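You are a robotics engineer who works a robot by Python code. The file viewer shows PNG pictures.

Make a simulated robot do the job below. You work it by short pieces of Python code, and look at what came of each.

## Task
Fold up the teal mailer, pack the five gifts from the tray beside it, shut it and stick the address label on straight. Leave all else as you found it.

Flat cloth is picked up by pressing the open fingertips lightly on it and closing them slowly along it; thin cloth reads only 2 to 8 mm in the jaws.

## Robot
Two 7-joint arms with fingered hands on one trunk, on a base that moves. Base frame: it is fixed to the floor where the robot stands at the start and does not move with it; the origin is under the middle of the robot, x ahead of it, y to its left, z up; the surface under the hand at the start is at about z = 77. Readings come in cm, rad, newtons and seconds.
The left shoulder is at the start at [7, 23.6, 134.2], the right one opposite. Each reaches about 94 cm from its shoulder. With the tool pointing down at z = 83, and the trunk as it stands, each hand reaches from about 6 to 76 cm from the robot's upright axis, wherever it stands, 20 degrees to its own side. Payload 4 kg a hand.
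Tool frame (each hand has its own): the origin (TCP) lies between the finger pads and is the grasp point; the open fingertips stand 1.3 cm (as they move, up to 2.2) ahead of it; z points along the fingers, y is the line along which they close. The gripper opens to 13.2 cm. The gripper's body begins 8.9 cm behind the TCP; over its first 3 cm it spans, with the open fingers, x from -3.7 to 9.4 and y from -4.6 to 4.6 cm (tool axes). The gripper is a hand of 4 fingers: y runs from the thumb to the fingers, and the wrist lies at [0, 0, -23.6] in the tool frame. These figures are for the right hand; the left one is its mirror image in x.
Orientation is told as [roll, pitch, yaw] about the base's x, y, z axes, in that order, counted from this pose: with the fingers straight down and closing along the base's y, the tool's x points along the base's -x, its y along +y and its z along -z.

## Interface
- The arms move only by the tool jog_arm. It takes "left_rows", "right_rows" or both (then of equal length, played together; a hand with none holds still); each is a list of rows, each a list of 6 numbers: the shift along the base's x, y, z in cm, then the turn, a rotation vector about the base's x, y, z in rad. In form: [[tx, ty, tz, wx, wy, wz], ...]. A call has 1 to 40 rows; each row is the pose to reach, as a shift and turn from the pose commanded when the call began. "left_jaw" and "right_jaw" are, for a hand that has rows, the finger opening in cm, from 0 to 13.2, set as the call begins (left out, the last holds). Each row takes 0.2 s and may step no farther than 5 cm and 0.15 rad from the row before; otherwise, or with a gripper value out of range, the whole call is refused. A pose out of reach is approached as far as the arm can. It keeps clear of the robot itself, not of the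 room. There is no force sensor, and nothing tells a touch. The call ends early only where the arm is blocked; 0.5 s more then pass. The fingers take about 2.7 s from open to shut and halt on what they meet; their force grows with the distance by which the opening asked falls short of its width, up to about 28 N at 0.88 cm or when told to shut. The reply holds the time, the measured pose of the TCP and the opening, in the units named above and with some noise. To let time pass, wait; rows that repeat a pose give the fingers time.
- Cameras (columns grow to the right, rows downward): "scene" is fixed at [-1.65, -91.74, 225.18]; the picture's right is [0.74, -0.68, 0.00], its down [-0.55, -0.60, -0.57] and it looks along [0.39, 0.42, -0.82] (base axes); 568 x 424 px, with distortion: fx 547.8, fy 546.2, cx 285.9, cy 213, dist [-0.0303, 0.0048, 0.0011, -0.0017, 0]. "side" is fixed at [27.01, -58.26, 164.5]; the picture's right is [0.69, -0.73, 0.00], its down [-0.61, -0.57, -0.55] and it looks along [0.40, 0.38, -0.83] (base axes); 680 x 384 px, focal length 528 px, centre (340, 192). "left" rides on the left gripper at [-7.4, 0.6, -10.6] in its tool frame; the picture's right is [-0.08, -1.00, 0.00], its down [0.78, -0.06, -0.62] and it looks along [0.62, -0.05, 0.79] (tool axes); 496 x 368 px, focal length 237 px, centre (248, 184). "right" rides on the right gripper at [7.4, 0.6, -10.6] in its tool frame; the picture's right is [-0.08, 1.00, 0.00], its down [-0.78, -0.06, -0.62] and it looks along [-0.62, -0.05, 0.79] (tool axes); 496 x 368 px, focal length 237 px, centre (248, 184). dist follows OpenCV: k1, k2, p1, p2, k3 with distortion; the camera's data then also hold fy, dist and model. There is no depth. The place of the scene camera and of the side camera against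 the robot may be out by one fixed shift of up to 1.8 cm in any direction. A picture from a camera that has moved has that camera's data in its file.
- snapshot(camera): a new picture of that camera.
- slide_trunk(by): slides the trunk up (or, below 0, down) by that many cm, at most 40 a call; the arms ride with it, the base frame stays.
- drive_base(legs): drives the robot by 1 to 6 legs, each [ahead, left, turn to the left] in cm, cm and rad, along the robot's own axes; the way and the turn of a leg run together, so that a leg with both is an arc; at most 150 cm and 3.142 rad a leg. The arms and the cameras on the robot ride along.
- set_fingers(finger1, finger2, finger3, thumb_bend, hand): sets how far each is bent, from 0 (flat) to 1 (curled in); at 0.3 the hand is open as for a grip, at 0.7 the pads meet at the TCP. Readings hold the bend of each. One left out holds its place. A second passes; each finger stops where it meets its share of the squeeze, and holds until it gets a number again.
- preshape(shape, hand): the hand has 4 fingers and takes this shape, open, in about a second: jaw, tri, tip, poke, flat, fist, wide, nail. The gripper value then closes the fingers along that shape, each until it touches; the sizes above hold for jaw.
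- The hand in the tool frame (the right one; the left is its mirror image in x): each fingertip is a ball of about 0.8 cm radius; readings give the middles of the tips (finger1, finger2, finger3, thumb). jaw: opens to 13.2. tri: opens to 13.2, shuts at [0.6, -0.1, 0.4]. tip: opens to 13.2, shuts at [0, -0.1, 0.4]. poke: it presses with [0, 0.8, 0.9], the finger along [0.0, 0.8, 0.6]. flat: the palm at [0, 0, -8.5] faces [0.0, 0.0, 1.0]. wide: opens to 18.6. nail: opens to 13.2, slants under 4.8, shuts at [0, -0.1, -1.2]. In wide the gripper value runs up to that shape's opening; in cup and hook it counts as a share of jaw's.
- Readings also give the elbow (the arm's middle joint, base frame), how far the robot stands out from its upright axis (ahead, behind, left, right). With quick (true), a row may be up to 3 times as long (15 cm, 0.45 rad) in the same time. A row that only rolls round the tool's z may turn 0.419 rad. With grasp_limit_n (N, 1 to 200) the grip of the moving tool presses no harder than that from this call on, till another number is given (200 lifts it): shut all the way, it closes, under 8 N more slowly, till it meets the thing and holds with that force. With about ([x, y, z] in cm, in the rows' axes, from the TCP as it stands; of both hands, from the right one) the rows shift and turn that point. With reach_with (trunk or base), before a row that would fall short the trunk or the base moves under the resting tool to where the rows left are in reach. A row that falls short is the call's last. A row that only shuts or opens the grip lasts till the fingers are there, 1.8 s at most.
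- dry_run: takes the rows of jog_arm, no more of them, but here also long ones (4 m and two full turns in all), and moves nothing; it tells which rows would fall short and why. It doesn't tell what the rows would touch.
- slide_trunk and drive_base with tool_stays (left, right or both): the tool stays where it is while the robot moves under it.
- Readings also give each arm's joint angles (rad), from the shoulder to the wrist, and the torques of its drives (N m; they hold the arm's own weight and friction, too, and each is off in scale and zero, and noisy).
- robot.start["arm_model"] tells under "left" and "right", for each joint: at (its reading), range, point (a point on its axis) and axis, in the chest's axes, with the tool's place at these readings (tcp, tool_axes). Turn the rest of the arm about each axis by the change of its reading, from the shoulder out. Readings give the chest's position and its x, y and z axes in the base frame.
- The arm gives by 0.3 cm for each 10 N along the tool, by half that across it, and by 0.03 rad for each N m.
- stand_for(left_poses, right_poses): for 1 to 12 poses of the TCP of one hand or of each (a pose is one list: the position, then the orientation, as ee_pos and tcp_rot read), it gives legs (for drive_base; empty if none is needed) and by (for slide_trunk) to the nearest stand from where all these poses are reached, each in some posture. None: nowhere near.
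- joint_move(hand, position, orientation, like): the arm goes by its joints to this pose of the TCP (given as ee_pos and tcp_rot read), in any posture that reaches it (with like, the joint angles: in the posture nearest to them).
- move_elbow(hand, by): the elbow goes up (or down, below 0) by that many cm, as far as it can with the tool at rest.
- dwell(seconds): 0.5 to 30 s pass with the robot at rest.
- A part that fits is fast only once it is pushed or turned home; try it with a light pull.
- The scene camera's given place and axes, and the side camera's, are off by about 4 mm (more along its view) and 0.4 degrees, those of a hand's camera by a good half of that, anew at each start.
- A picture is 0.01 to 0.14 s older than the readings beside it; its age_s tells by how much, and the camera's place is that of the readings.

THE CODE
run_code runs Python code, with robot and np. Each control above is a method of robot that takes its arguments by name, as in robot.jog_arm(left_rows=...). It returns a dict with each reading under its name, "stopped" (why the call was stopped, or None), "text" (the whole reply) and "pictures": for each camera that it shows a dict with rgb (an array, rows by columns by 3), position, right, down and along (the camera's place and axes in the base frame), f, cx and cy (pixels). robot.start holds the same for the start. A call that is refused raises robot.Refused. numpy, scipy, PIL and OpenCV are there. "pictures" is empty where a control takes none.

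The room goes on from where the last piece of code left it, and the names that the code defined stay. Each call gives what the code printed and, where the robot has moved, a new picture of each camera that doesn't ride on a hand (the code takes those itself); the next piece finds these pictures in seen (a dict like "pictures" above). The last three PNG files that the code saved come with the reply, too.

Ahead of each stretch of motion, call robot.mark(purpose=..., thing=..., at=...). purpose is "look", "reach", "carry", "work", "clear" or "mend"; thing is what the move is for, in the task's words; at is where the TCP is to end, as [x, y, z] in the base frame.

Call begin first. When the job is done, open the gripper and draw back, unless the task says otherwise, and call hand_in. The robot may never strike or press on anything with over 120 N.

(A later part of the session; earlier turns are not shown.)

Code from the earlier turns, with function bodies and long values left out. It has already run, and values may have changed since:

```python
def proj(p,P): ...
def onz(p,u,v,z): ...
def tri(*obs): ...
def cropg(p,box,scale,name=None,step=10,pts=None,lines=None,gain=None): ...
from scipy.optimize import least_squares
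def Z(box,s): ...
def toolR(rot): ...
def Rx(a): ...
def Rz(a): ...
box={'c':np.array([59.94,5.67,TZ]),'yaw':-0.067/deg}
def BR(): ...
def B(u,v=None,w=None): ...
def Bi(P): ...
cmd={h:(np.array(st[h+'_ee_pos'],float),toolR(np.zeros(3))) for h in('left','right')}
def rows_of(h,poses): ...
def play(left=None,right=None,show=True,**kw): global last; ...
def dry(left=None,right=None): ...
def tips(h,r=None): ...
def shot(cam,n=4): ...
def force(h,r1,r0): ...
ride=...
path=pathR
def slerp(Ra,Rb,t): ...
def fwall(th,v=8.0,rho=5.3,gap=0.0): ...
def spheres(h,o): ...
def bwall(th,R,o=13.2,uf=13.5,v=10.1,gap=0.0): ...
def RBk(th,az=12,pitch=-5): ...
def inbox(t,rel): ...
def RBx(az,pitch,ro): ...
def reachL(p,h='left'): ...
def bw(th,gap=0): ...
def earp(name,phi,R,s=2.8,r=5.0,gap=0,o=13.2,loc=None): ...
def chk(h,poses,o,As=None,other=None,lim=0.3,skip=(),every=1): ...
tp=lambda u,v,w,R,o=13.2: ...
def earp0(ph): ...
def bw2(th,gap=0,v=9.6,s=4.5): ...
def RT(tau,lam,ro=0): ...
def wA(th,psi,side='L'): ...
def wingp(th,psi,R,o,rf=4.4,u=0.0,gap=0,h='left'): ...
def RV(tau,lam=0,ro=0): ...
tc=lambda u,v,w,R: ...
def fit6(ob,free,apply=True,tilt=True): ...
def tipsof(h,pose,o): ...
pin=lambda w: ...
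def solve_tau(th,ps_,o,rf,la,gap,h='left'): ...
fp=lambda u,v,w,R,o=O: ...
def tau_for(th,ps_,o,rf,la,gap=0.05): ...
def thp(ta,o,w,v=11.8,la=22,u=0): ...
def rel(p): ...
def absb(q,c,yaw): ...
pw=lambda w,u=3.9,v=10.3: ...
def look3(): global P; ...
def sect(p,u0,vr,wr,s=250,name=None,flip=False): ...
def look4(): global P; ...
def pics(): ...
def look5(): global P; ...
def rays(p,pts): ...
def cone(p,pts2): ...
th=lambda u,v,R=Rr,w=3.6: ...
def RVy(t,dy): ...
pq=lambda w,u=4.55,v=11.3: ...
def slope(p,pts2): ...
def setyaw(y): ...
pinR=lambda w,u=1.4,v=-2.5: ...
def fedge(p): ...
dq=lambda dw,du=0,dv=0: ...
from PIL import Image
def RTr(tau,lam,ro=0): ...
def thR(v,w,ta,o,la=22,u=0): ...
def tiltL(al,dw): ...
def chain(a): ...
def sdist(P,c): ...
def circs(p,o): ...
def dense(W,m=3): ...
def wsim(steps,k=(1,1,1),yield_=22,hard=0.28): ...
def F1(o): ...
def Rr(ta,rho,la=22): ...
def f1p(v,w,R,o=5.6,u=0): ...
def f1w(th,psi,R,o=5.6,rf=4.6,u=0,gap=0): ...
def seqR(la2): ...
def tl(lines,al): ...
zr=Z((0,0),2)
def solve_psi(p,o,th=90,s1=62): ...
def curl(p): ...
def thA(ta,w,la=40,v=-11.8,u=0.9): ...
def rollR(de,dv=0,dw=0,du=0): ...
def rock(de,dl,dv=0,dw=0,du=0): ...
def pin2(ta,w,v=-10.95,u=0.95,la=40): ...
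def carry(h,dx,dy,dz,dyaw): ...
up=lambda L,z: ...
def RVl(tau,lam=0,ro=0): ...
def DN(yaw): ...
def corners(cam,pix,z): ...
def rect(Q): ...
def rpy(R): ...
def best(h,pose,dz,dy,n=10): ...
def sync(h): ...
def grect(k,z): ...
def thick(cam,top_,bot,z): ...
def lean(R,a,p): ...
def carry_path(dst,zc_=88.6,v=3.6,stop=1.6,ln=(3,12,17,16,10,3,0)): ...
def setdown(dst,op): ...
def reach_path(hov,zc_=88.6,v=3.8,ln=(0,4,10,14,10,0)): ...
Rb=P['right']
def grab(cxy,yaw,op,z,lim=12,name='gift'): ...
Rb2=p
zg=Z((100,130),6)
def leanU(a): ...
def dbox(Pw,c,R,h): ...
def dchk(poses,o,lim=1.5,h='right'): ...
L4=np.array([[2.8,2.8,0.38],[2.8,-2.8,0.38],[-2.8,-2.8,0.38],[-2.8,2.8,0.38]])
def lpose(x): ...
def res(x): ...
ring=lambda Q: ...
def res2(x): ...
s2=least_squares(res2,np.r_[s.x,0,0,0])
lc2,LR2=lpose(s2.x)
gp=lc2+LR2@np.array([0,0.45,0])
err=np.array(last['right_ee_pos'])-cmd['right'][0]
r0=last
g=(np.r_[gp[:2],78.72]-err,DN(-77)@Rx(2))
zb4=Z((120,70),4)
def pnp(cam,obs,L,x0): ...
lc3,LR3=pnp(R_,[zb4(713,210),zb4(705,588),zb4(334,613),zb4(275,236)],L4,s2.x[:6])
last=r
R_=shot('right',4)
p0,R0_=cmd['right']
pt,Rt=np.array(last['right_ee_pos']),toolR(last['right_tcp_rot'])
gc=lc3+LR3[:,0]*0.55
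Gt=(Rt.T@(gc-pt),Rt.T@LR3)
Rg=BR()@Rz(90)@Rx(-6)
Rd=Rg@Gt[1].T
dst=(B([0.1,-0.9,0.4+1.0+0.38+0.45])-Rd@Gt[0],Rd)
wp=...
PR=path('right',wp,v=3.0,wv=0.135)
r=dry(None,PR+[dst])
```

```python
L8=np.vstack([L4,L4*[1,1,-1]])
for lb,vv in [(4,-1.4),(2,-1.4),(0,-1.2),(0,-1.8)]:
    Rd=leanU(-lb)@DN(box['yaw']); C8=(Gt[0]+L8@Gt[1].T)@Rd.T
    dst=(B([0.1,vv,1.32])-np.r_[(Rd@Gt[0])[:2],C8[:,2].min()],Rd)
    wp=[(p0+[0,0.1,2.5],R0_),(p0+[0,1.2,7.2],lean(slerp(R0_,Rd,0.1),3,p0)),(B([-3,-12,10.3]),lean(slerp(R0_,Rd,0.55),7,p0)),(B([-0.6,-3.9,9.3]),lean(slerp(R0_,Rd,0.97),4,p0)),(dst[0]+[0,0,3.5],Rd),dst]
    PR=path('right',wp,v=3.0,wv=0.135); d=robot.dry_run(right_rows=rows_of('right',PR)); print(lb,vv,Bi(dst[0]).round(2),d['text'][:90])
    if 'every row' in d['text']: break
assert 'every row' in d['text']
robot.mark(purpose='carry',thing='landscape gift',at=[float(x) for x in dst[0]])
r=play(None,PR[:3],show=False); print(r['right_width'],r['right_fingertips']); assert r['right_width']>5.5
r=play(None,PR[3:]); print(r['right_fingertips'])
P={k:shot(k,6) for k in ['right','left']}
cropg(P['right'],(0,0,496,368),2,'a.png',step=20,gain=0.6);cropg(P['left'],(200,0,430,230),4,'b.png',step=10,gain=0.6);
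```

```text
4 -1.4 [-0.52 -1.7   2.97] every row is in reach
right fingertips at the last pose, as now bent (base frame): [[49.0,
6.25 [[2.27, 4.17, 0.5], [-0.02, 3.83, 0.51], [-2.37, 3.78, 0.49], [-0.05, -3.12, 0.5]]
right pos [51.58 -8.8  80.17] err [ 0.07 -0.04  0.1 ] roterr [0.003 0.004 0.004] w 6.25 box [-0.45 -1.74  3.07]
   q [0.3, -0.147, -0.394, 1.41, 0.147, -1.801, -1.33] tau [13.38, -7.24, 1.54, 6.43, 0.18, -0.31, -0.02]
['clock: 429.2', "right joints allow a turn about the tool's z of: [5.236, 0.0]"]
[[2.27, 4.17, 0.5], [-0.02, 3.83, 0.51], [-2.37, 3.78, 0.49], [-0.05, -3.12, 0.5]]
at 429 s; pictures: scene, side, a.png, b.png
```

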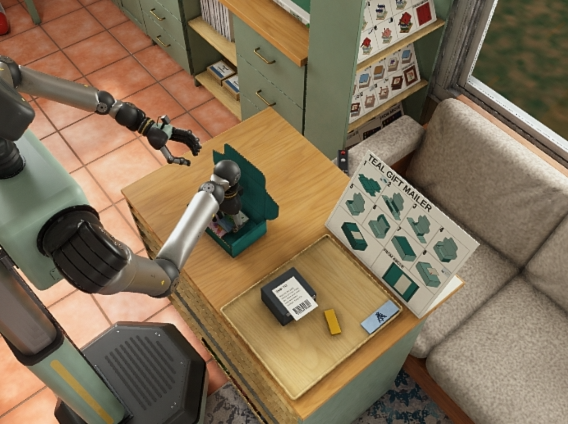

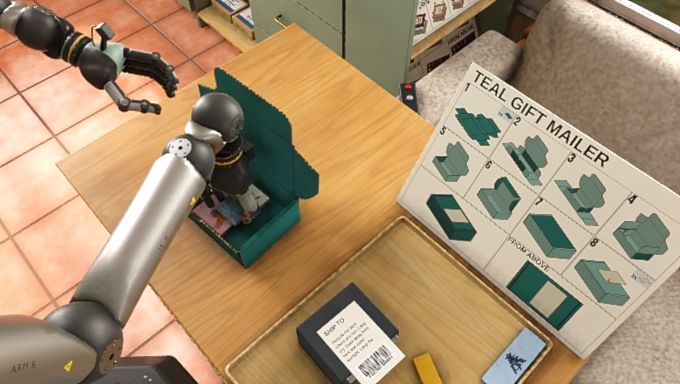

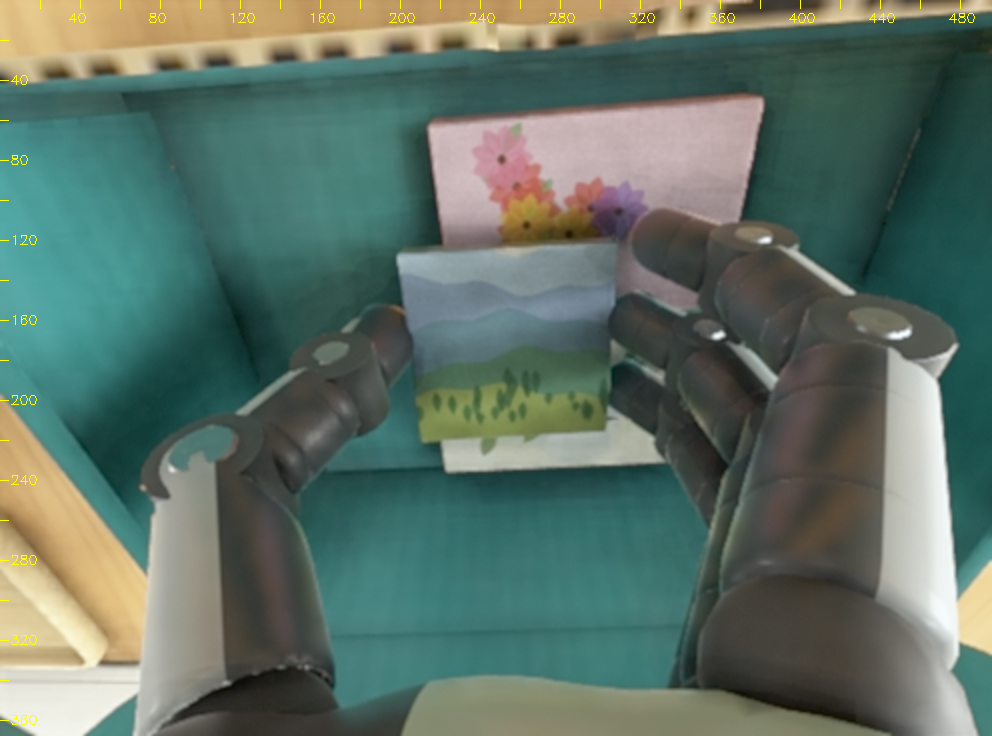

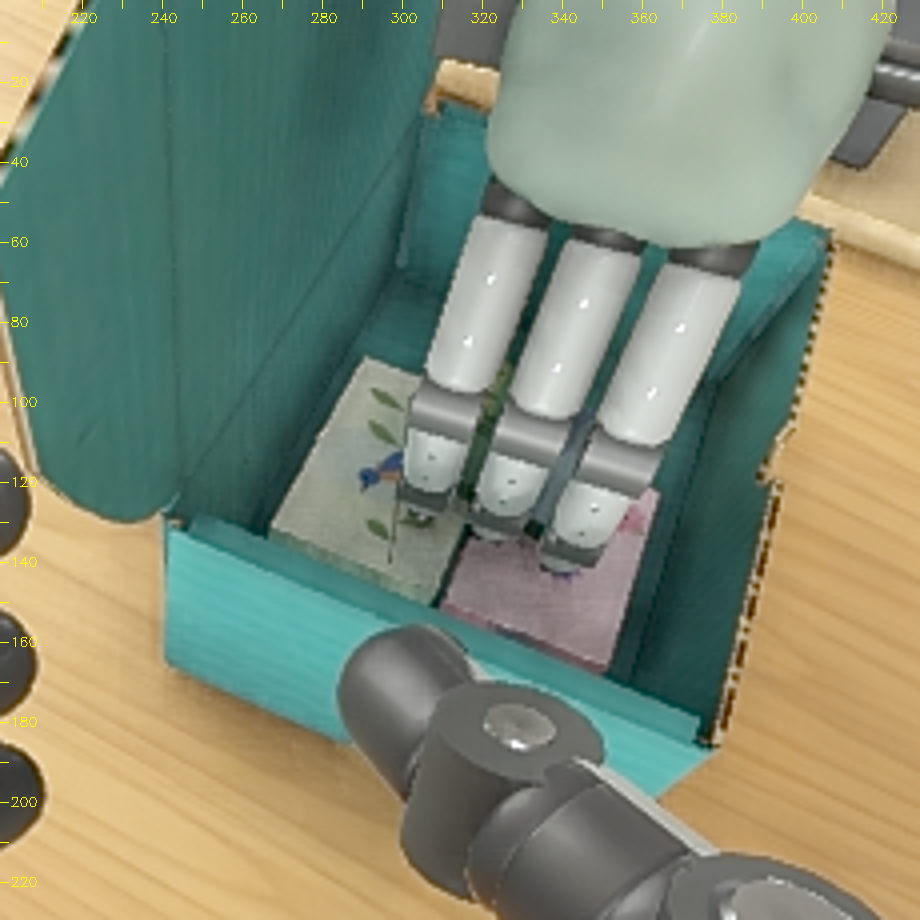

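```python
robot.mark(purpose='clear',thing='landscape gift in the mailer',at=[float(x) for x in dst[0]+[0,0,8]])
r=play(None,[(dst[0]-[0,0,0.2],dst[1])],right_jaw=7.4,show=False); print(r['right_width'],r['text'].split('\n')[1:2])
be=np.array([63.6,-64.45]); hov=(np.r_[be+[0.15,3.45],84.0],DN(-2.8))
p0,R0_=cmd['right']
wp=[(p0+[0,0,2.5],R0_),(B([-0.6,-2.2,8.3]),DN(1.5)),(B([-0.8,-7.5,10.8]),leanU(6)@DN(1)),(np.array([54,-30,89]),lean(DN(0),10,[54,-30])),(np.array([61,-53,88]),lean(DN(-2),5,[61,-53])),hov]
PR=path('right',wp,v=3.9,wv=0.125); print(len(PR)); chk('right',PR[:9],7.4,lim=1.0); dchk(PR,7.4,lim=2.5)
r=dry(None,PR+[(hov[0]-[0,0,5],hov[1])])
```

```text
5.26 ['left_ee_pos: [54.69, 12.56, 92.32]']
18
0 [-0.5 -1.7  3.6] {}
1 [-0.5 -1.8  6.3] {}
2 [-0.7 -3.2  9.3] {}
3 [-0.8 -7.2 10.8] {}
4 [ -0.7 -10.9  11.2] {}
5 [ -0.2 -14.7  11.6] {}
6 [  0.5 -18.5  11.8] {}
7 [  1.3 -22.3  11.9] {}
8 [  2.  -26.1  11.9] {}
10 [ 56.9 -40.5  88.8] {'f1tip/disp': 2.2}
right hand would fall short: row 19 (row 19: the arm is stretched; short by 0.5 cm and 0.0 rad; the last pose is in reach with the trunk moved by -5.0 cm; with reach_with the robot looks for a place from which the rows are in reach)
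right fingertips at the last pose, as now bent (base frame): [[61.6, -56.5, 78.5], [63.9, -57.0, 78.4], [66.1, -57.3, 78.6], [63.5, -64.3, 78.5]]
at 430 s; pictures: scene, side
```

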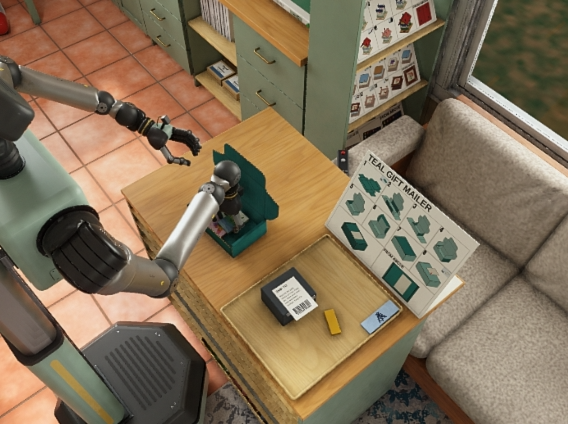

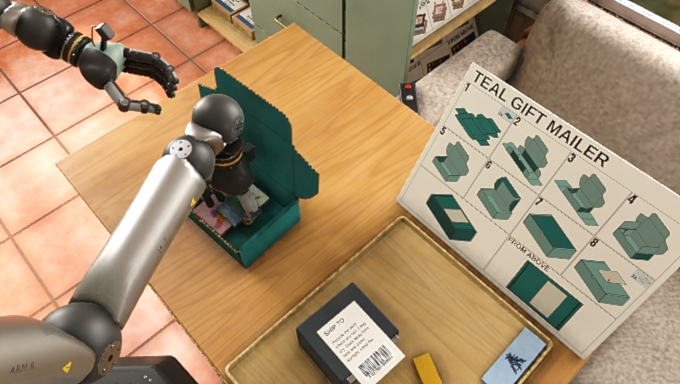

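```python
r=play(None,[cmd['right']],right_jaw=7.4); print(r['right_width'],r['right_fingertips'],r['right_shape'])
cropg(shot('right',4),(0,0,496,368),2,'a.png',step=20,gain=0.6);
```

```text
right pos [51.54 -8.83 79.96] err [ 0.03 -0.07  0.09] roterr [ 0.006 -0.001  0.002] w 8.3 box [-0.49 -1.77  2.86]
   q [0.297, -0.147, -0.389, 1.408, 0.145, -1.791, -1.332] tau [13.22, -7.22, 1.0, 5.59, 0.14, -0.67, -0.05]
['clock: 431.0', "right joints allow a turn about the tool's z of: [5.236, 0.0]"]
8.3 [[2.35, 4.99, 0.55], [0.02, 4.65, 0.58], [-2.25, 5.63, 0.48], [-0.02, -4.75, 0.4]] wide
at 432 s; pictures: scene, side, a.png
```

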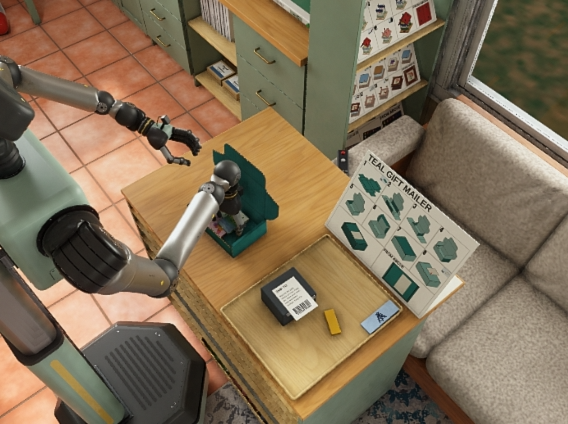

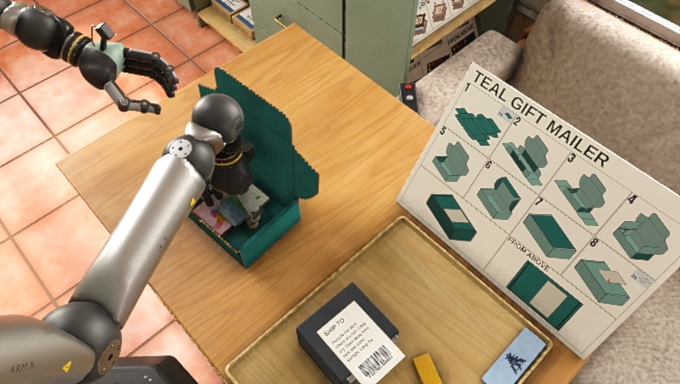

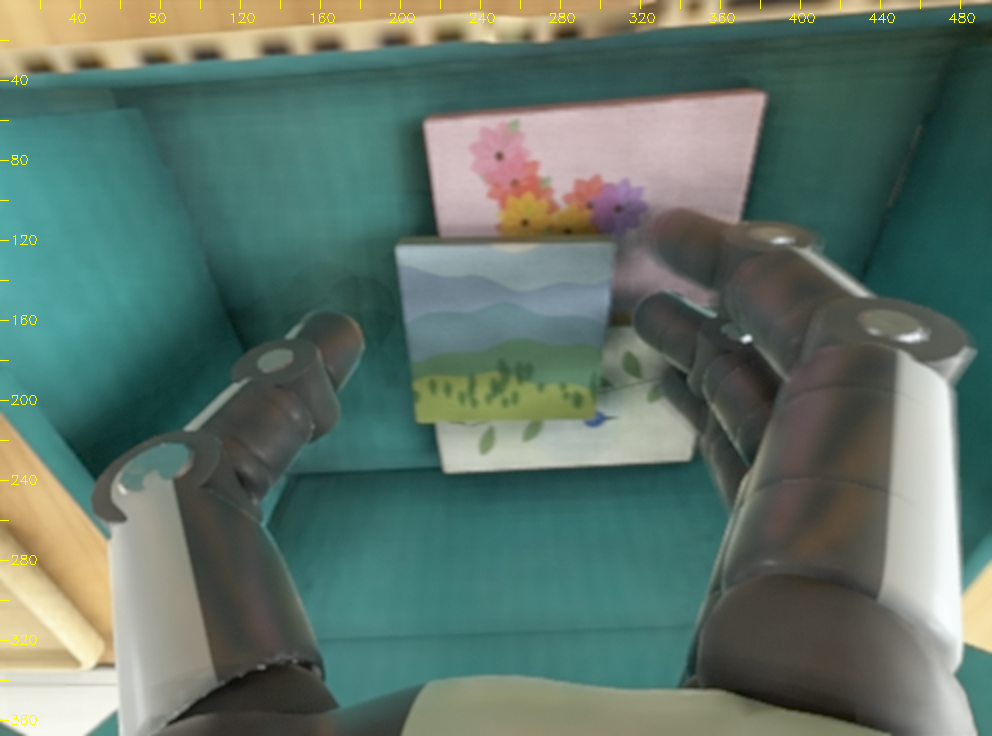

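```python
hov=(np.r_[be+[0.15,3.45],87.6],DN(-2.8)); p0,R0_=cmd['right']
wp=[(p0+[0,0,2.5],R0_),(B([-0.6,-2.2,8.3]),DN(1.5)),(B([-0.8,-7.5,10.8]),leanU(6)@DN(1)),(np.array([54,-30,89]),lean(DN(0),10,[54,-30])),(np.array([61,-53,88.5]),lean(DN(-2),4,[61,-53])),hov]
PR=path('right',wp,v=3.9,wv=0.125); r=dry(None,PR); assert 'every row' in r['text']
robot.mark(purpose='reach',thing='blue gift',at=[63.7,-61.0,79.8])
r=play(None,PR,show=False)
r=ride(robot.slide_trunk,by=-5)
R_=shot('right',8); Rbl=R_; cropg(R_,(0,0,496,368),2,'a.png',step=20,lines=[grect('blue',78.45)]);
```

```text
every row is in reach
right fingertips at the last pose, as now bent (base frame): [[61.6, -56.3, 87.1], [63.9, -56.4, 87.1], [66.2, -55.8, 87.1], [63.5, -65.7, 87.2]]
left pos [54.75 12.39 87.28] err [-0.08 -0.1   0.21] roterr [ 0.005 -0.002 -0.004] w 3.92 box [ 3.29 19.36 10.18]
   q [0.96, 1.159, -1.6, 1.74, -0.126, 0.379, 2.51] tau [13.72, 7.31, 8.56, 1.47, 2.12, 0.52, 0.01]
right pos [ 63.58 -60.97  82.56] err [0.04 0.12 0.01] roterr [ 0.004 -0.002  0.009] w 7.62 box [ 10.13 -54.22   5.46]
   q [0.836, 0.389, 0.354, 0.668, 0.059, -1.576, -2.11] tau [21.09, 7.14, 1.41, 6.63, 0.19, -0.34, -0.05]
['clock: 437.0']
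[-0.05, -6.93, -0.0] [0.42, -4.56, 127.62]
at 437 s; pictures: scene, side, a.png
```

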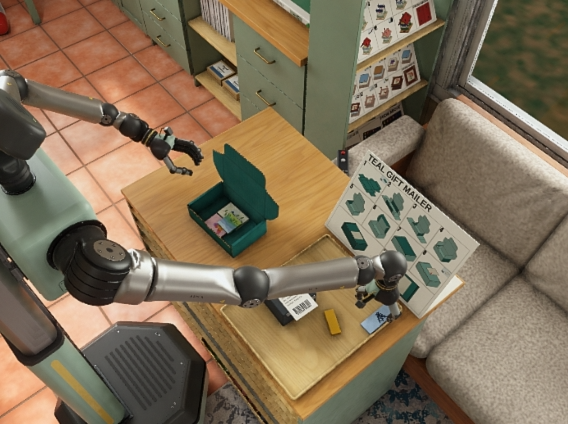

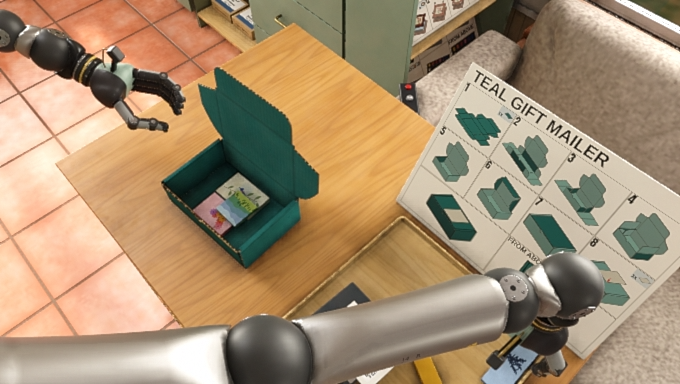

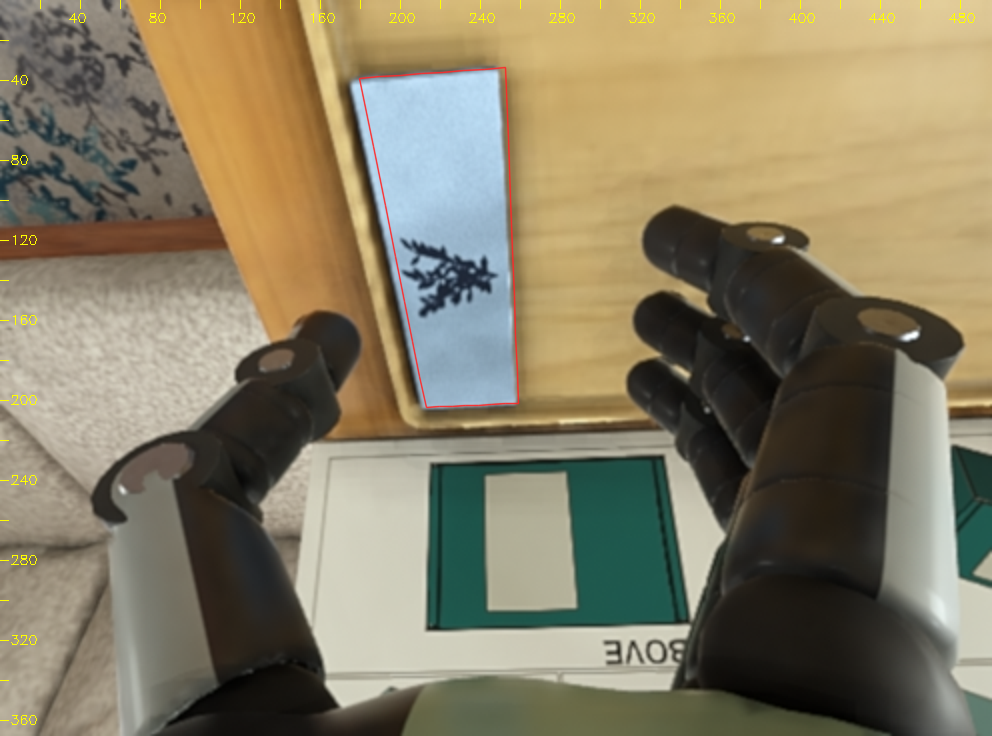

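```python
bl=[(499,69),(516,405),(422,409),(350,83)]
print(tri((Rbl,*zr(499,69)),(Rb,*zg(297,132))),tri((Rbl,*zr(516,405)),(Rb,*zg(922,550))),tri((Rbl,*zr(422,409)),(Rb2,*zr(444,574))))
bq=corners(Rbl,[zr(*q) for q in bl],78.45); print(bq.round(2)); bb=rect(bq)
print('rim crest',[onz(Rbl,*zr(*q),78.45).round(2) for q in [(328,80),(366,250),(405,410)]])
cropg(Rbl,(150,20,280,225),5,'a.png',step=10);
```

```text
(array([ 57.917, -60.21 ,  78.383]), [array([0. , 1.7]), array([-0.8, -0.6])]) (array([ 69.937, -60.834,  78.262]), [array([ 0., -0.]), array([0., 0.])]) (array([ 69.854, -64.869,  78.132]), [array([0.1, 0.4]), array([-0.2, -0.3])])
[[ 57.83 -60.2   78.45]
 [ 69.77 -60.83  78.45]
 [ 69.52 -64.77  78.45]
 [ 57.69 -64.17  78.45]]
c [ 63.7  -62.49  78.45] a 11.90 at -2.9  b 3.96 at -92.8
rim crest [array([ 57.56, -64.73,  78.45]), array([ 62.34, -65.08,  78.45]), array([ 69.49, -65.49,  78.45])]
at 437 s; pictures: a.png
```

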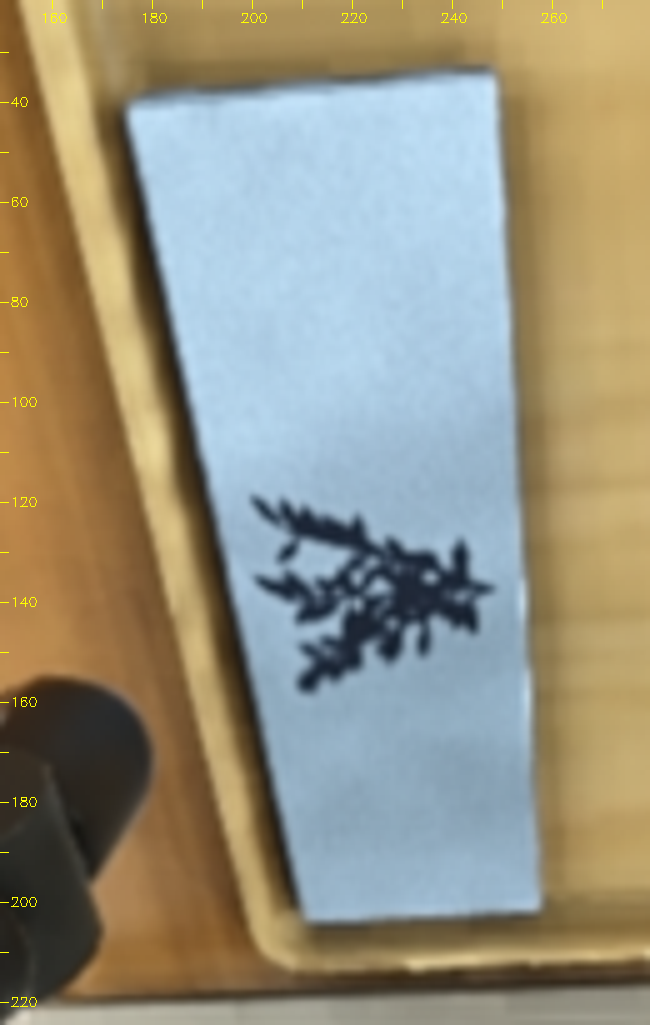

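```python
err=np.array(last['right_ee_pos'])-cmd['right'][0]; r0=last
Rg=DN(-2.9); TT5=np.array([0,-3.45,0.42])
th=lambda x,y,z:(np.array([x,y,z])-Rg@TT5-err,Rg)
PR=path('right',[th(63.6,-64.38,80.2),th(63.6,-64.38,78.75)],n=6)
robot.mark(purpose='work',thing='slide the blue gift away from the tray rim',at=[float(x) for x in th(63.3,-61.9,78.8)[0]])
r=play(None,PR,right_jaw=5.0); print(tips('right').round(2).tolist(),force('right',r,r0).round(1),r['right_fingertips'])
R_=shot('right',4); cropg(R_,(130,40,340,260),4,'a.png',step=10);
```

```text
right pos [ 63.91 -60.99  79.32] err [0.18 0.06 0.16] roterr [-0.007  0.001  0.001] w 4.39 box [ 10.46 -54.25   2.22]
   q [0.897, 0.408, 0.325, 0.469, 0.042, -1.435, -2.082] tau [19.63, 5.07, 1.6, 4.97, -0.09, -0.6, -0.08]
['clock: 438.6', "right joints allow a turn about the tool's z of: [5.585, -1.571]"]
[[61.73, -58.07, 78.93], [64.06, -58.04, 78.81], [66.33, -58.12, 78.78], [63.68, -63.76, 79.12]] [-0.  -2.1  2.9] [[2.32, 2.81, 0.37], [0.0, 2.96, 0.49], [-2.27, 2.99, 0.52], [0.09, -2.78, 0.22]]
at 439 s; pictures: scene, side, a.png
```

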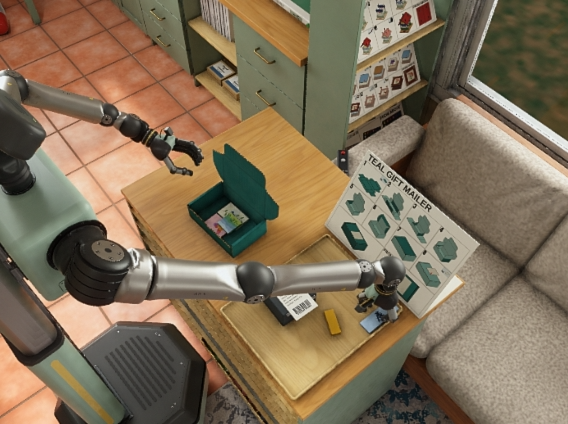

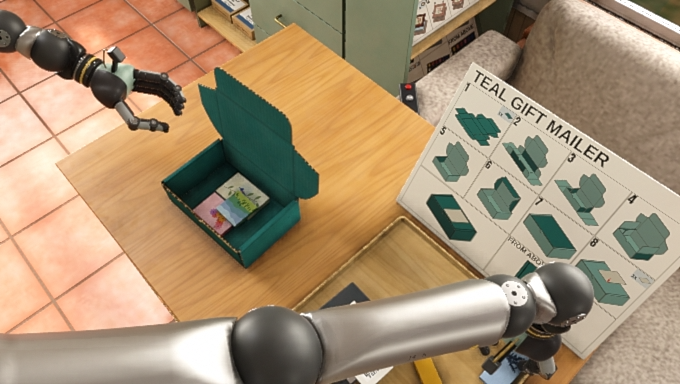

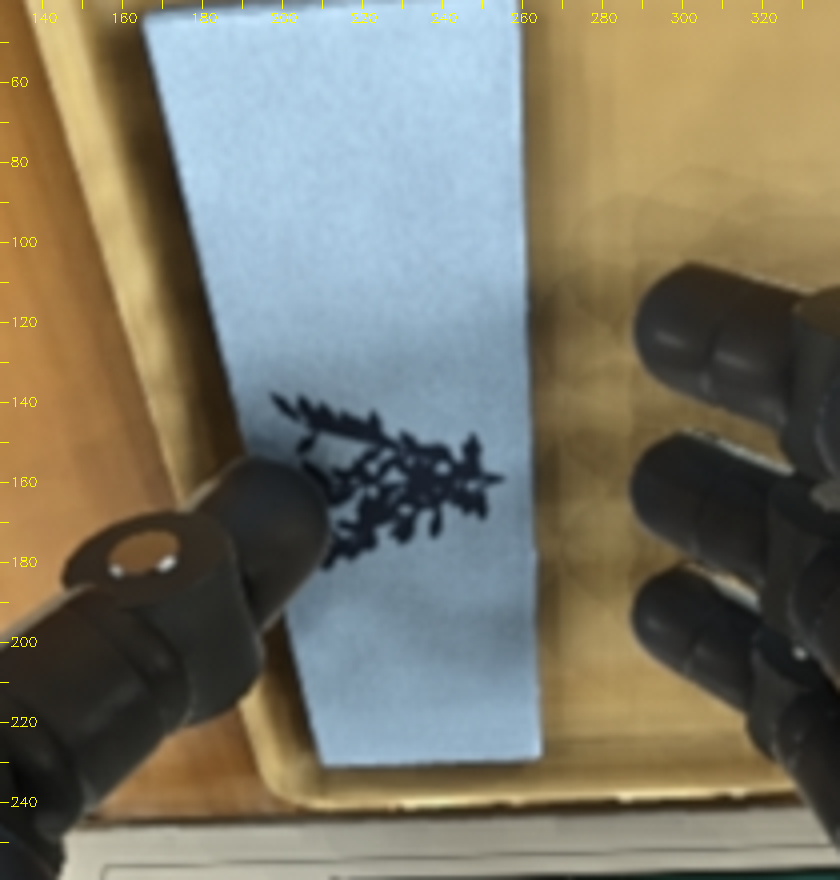

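```python
import inspect
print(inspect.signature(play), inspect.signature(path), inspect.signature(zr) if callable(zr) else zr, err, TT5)
pR=shot('right'); pS=shot('side'); pC=shot('scene')
Image.fromarray(pR['rgb']).resize((992,736),Image.BICUBIC).save('a.png')
Image.fromarray(pS['rgb']).resize((1360,768),Image.BICUBIC).save('b.png')
Image.fromarray(pC['rgb']).resize((1136,848),Image.BICUBIC).save('c.png')
```

```text
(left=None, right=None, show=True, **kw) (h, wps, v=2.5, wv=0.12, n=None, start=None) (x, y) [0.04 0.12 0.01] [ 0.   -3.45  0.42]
at 439 s; pictures: a.png, b.png, c.png
```

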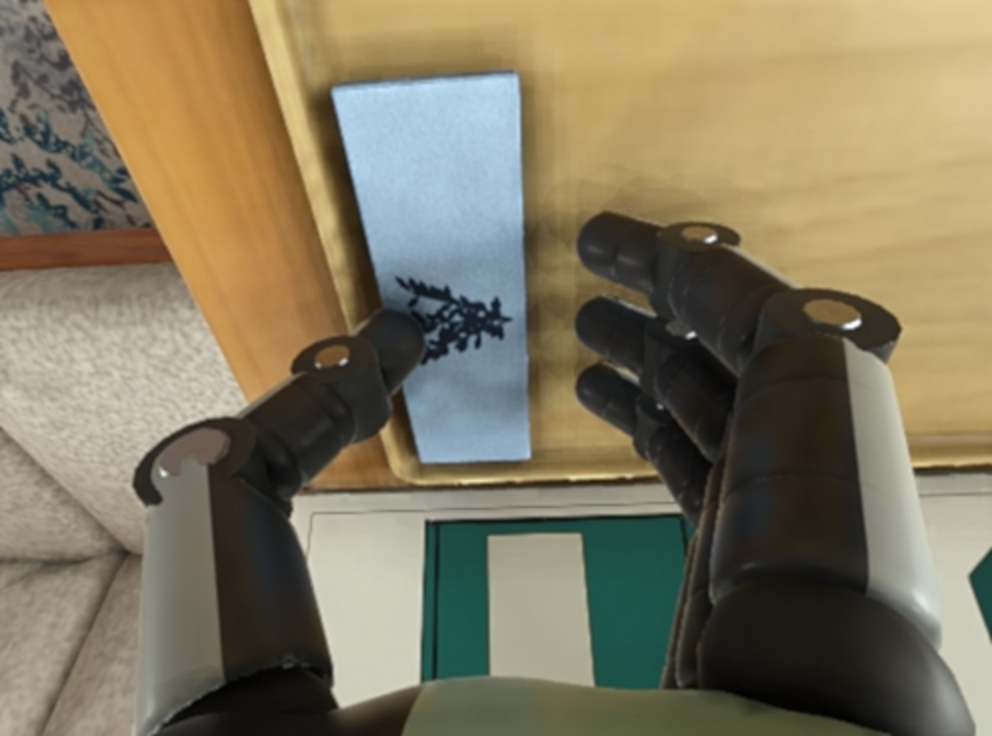

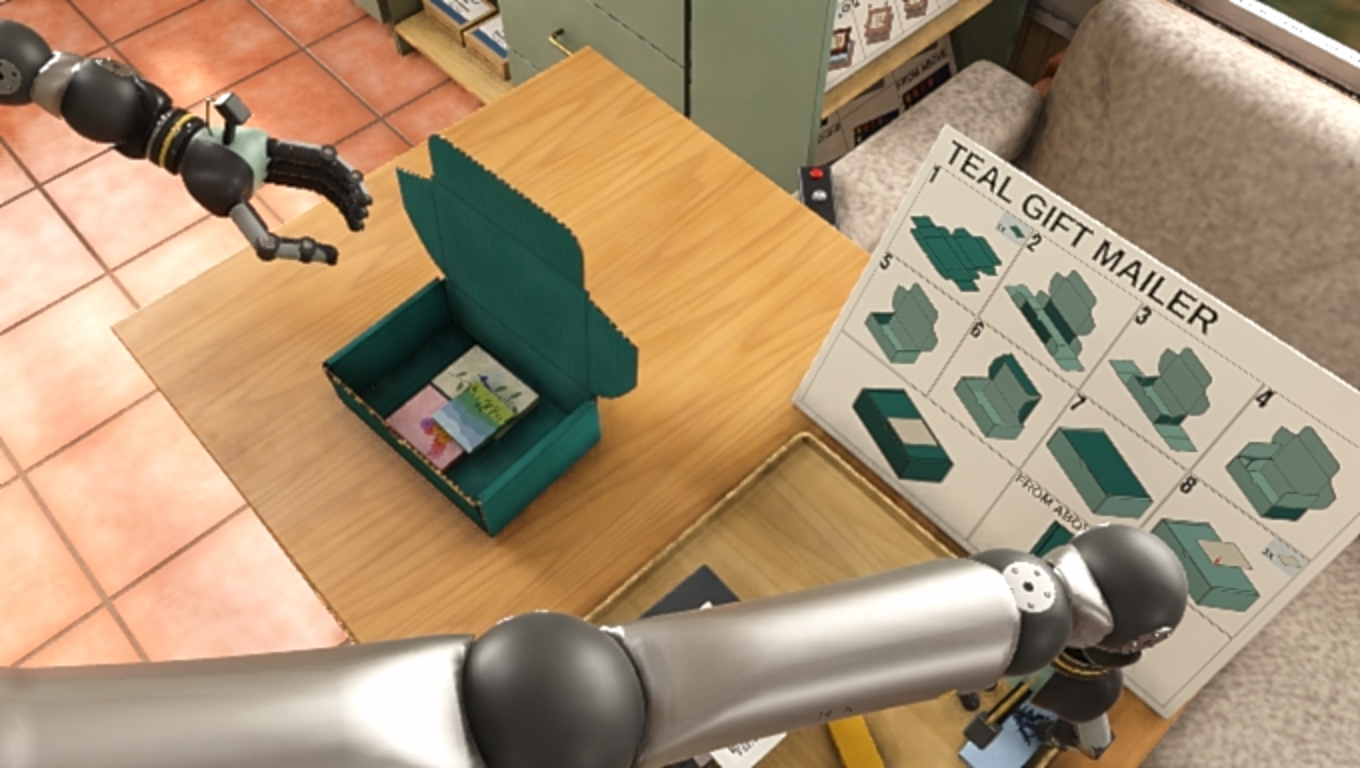

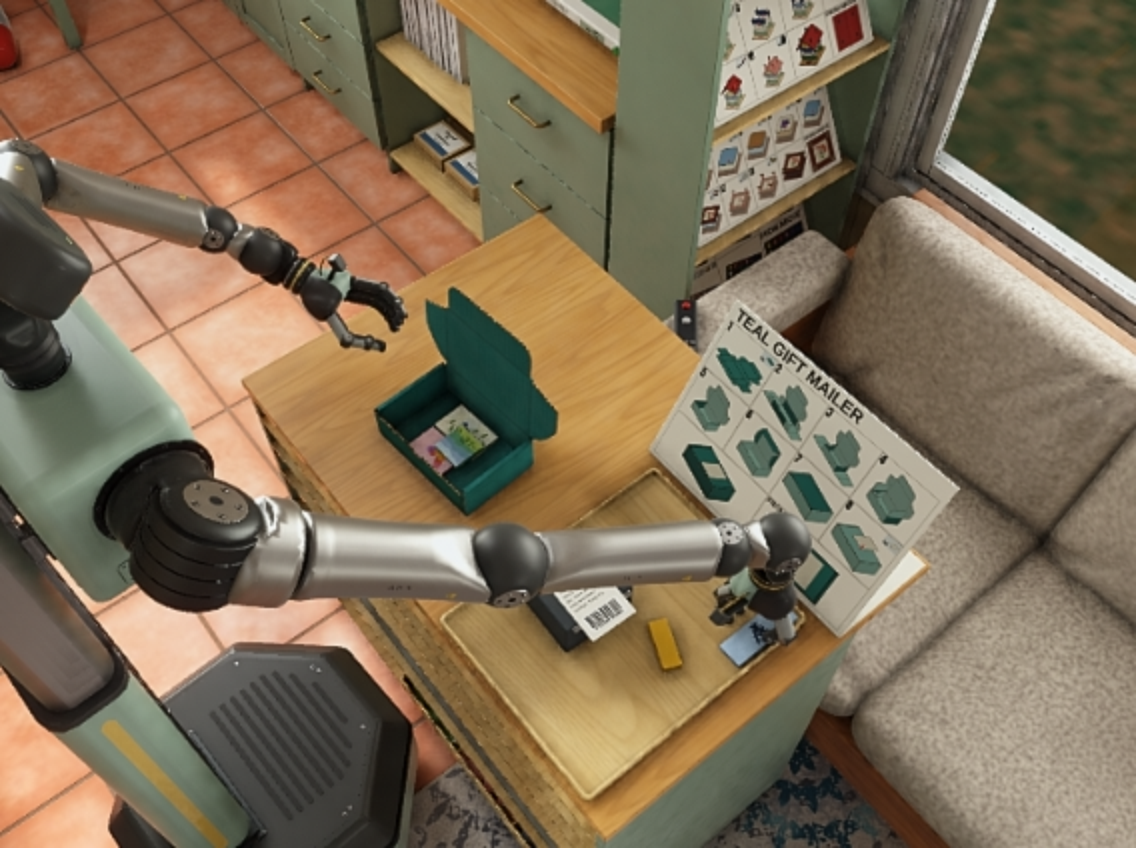

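```python
p0=cmd['right'][0].copy()
dst=(p0+np.array([-0.3,2.1,0.0]),Rg)
robot.mark(purpose='work',thing='blue gift, draw it clear of the tray rim',at=[float(x) for x in dst[0]])
r0=last
r=play(None,path('right',[dst],n=5))
print(force('right',r,r0).round(1)); print(tips('right'))
pR=shot('right'); Image.fromarray(pR['rgb']).resize((992,736),Image.BICUBIC).save('a.png')
```

```text
right pos [ 63.78 -58.91  79.48] err [0.35 0.04 0.32] roterr [-0.007  0.     0.002] w 5.25 box [ 10.39 -52.16   2.38]
   q [0.805, 0.354, 0.339, 0.651, 0.056, -1.517, -2.068] tau [18.61, 4.42, 1.29, 4.42, 0.1, -0.92, 0.02]
['clock: 440.2', "right joints allow a turn about the tool's z of: [5.76, -1.745]"]
[ 1.2 -0.7  0.8]
[[ 61.71  -55.598  79.008]
 [ 63.991 -55.62   78.977]
 [ 66.239 -55.731  78.867]
 [ 63.59  -62.788  79.107]]
at 440 s; pictures: scene, side, a.png
```

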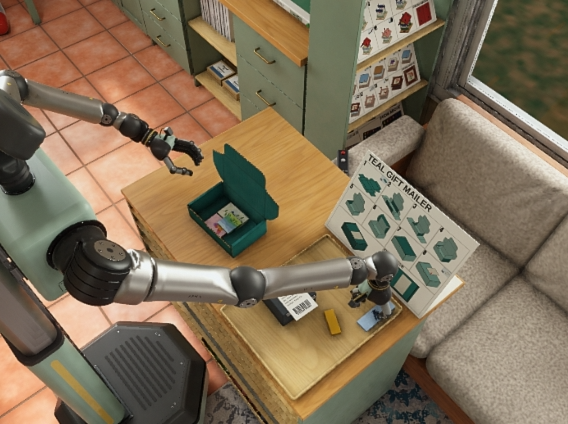

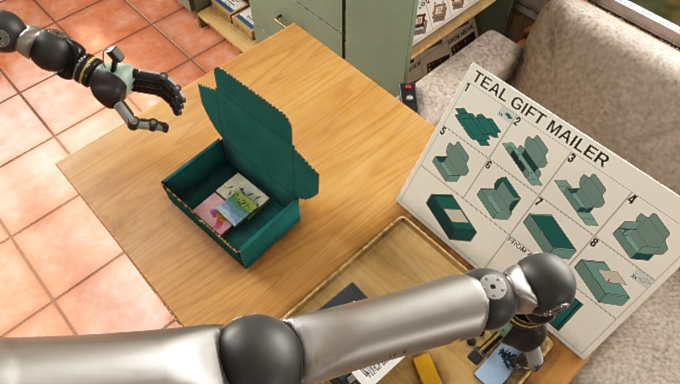

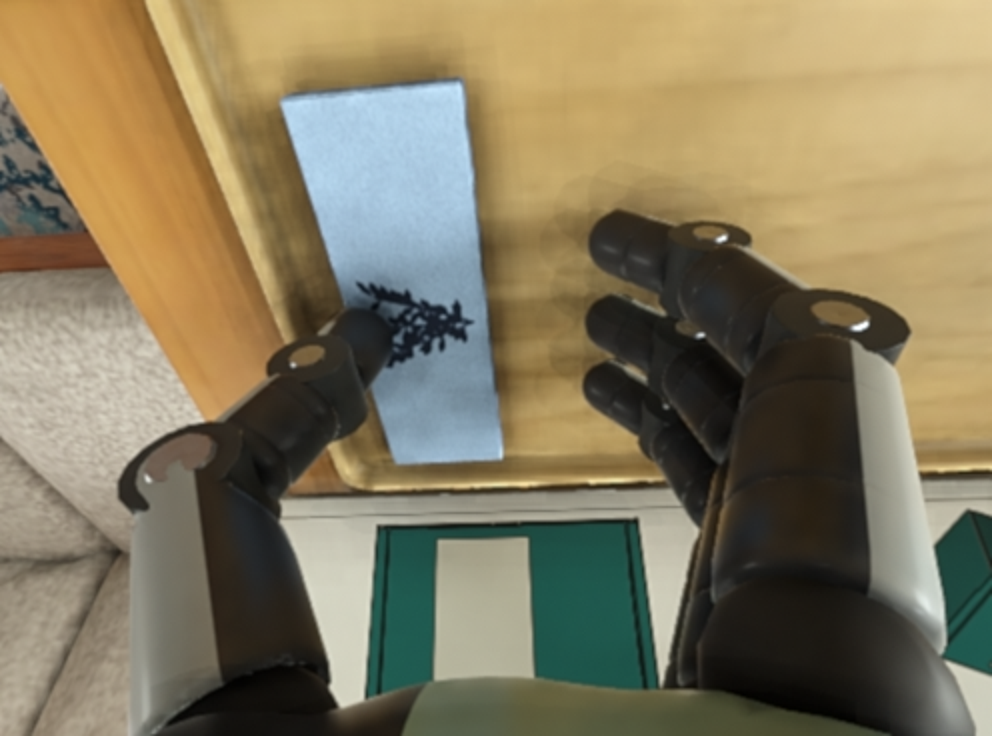

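```python
for nm,pt in (('near-rim end1',(282,100)),('inner end1',(461,82)),('inner end2',(502,459)),('rim end2',(396,463))):
    print(nm,onz(pR,zr(*pt),78.4).round(2))
for pt in [(150,5),(215,165),(290,350),(335,465)]:
    print('rim outer',onz(pR,zr(*pt),78.45).round(2))
print(last['right_fingertips'],last['right_bend'])
cropg(pR,(100,20,280,260),4,'a.png')
```

```text
Traceback (most recent call last):
  File "code272", line 2, in <module>
    print(nm,onz(pR,zr(*pt),78.4).round(2))
             ~~~^^^^^^^^^^^^^^^^^
TypeError: onz() missing 1 required positional argument: 'z'
at 440 s; pictures: none, as the robot has not moved
```

```python
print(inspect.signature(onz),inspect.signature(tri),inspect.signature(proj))
for nm,pt in (('near-rim end1',(282,100)),('inner end1',(461,82)),('inner end2',(502,459)),('rim end2',(396,463))):
    print(nm,onz(pR,*zr(*pt),78.4).round(2))
for pt in [(150,5),(215,165),(290,350),(335,465)]:
    print('rim outer',onz(pR,*zr(*pt),78.45).round(2))
print(last['right_fingertips'],last['right_bend'])
cropg(pR,(60,0,280,260),4,'a.png');
```

```text
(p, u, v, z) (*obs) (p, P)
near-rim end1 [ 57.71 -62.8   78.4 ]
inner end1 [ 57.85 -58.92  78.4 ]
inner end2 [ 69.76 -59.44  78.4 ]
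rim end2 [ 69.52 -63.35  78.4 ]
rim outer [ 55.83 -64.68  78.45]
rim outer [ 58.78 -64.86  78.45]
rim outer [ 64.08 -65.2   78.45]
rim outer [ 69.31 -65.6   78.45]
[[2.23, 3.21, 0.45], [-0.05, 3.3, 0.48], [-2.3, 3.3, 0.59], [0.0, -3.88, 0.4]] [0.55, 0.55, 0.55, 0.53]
at 440 s; pictures: a.png
```

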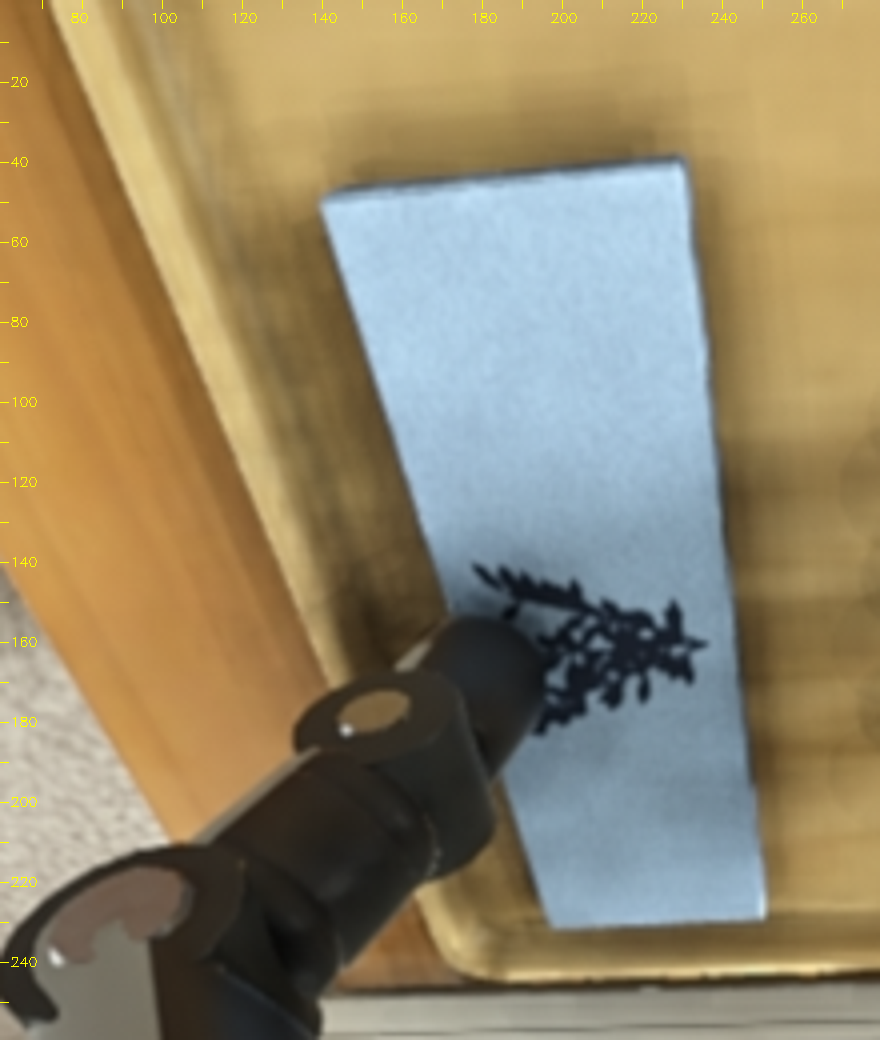

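```python
p0=cmd['right'][0].copy()
r=play(None,path('right',[(p0+np.array([-0.1,1.3,0.0]),Rg)],n=3),show=False)
robot.mark(purpose='reach',thing='blue gift',at=[63.6,-59.7,79.0])
p1=cmd['right'][0].copy()
r=play(None,path('right',[(p1+[0,-0.3,0.6],Rg),(p1+[0.2,-2.05,0.55],Rg)],n=4))
print(tips('right'),last['right_fingertips'])
pR=shot('right'); Image.fromarray(pR['rgb']).resize((992,736),Image.BICUBIC).save('a.png')
```

```text
right pos [ 63.76 -59.42  79.55] err [ 0.23  0.28 -0.16] roterr [-0.002  0.003  0.005] w 4.91 box [ 10.35 -52.67   2.45]
   q [0.826, 0.37, 0.346, 0.613, 0.038, -1.508, -2.065] tau [20.59, 8.16, 1.57, 6.96, 0.15, -0.55, -0.05]
['clock: 443.4', "right joints allow a turn about the tool's z of: [5.76, -1.745]"]
[[ 61.679 -56.112  79.1  ]
 [ 63.96  -56.127  79.063]
 [ 66.207 -56.23   78.947]
 [ 63.552 -62.835  79.267]] [[2.23, 3.21, 0.45], [-0.05, 3.3, 0.48], [-2.3, 3.3, 0.59], [0.05, -3.42, 0.29]]
at 443 s; pictures: scene, side, a.png
```

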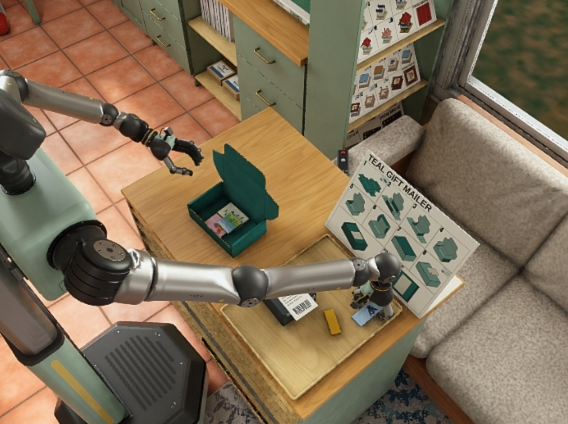

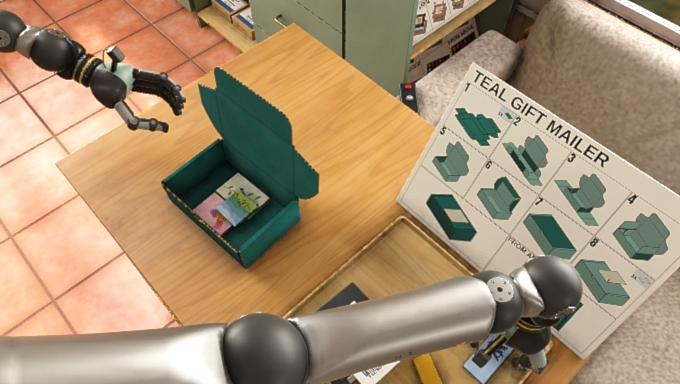

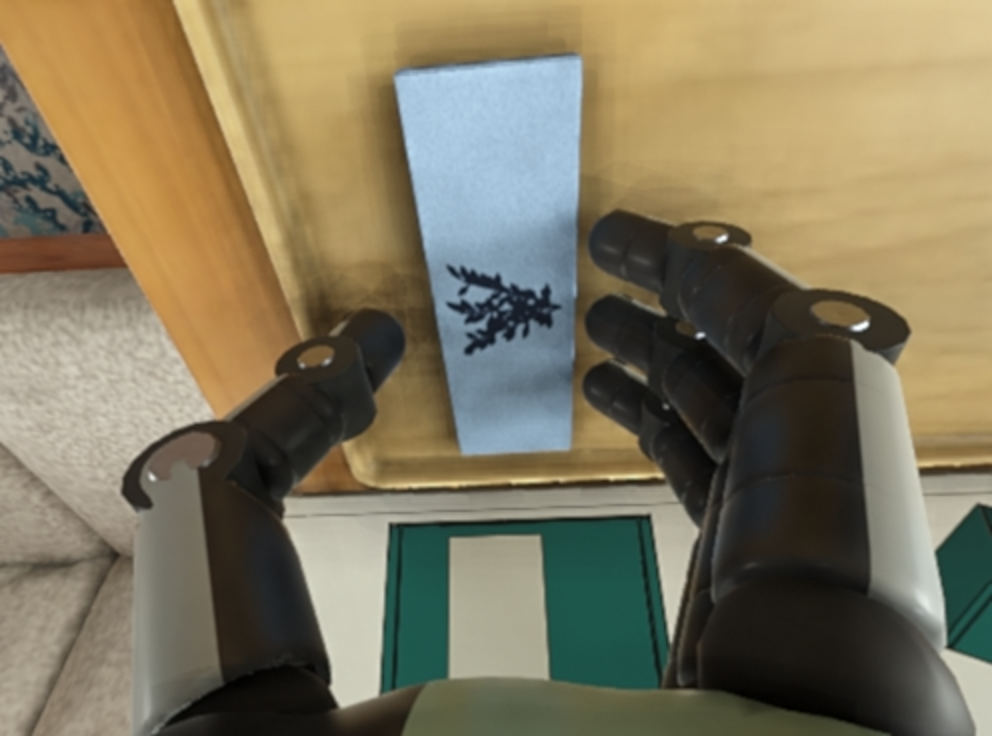

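```python
C=[onz(pR,*zr(*pt),78.4) for pt in ((397,75),(580,57),(570,451),(462,454))]
print(np.round(C,2)); cb=np.mean(C,0); ax=(C[2]+C[3]-C[0]-C[1]); yb=np.degrees(np.arctan2(ax[1],ax[0])); print(cb,yb,np.linalg.norm(ax)/2,np.linalg.norm(C[1]+C[2]-C[0]-C[3])/2)
err=np.array(last['right_ee_pos'])-cmd['right'][0]
Rb=Rx(2.0)@DN(yb)
g=(np.array([cb[0],cb[1]+0.05,78.9])-np.array([err[0],0.15,0.0]),Rb)
r0=last
r=play(None,path('right',[g],n=3)); print(force('right',r,r0).round(1)); print(tips('right'),last['right_fingertips'])
```

```text
[[ 57.55 -60.76  78.4 ]
 [ 57.7  -56.93  78.4 ]
 [ 69.66 -57.45  78.4 ]
 [ 69.35 -61.35  78.4 ]]
[ 63.566 -59.122  78.4  ] -2.655499475198446 11.896627713335212 3.8716333012050534
right pos [ 63.71 -59.2   78.99] err [0.37 0.02 0.09] roterr [-0.007  0.001  0.003] w 4.96 box [ 10.31 -52.45   1.89]
   q [0.84, 0.374, 0.372, 0.572, 0.026, -1.492, -2.073] tau [18.18, 6.97, 1.16, 5.26, 0.21, -0.84, 0.1]
['clock: 444.3', "right joints allow a turn about the tool's z of: [5.76, -1.745]"]
[ 1.  -0.8  3.5]
[[ 61.62  -55.886  78.635]
 [ 63.902 -55.893  78.602]
 [ 66.149 -55.987  78.488]
 [ 63.63  -62.67   78.583]] [[2.23, 3.21, 0.45], [-0.05, 3.3, 0.48], [-2.3, 3.3, 0.59], [-0.07, -3.48, 0.31]]
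at 444 s; pictures: scene, side
```

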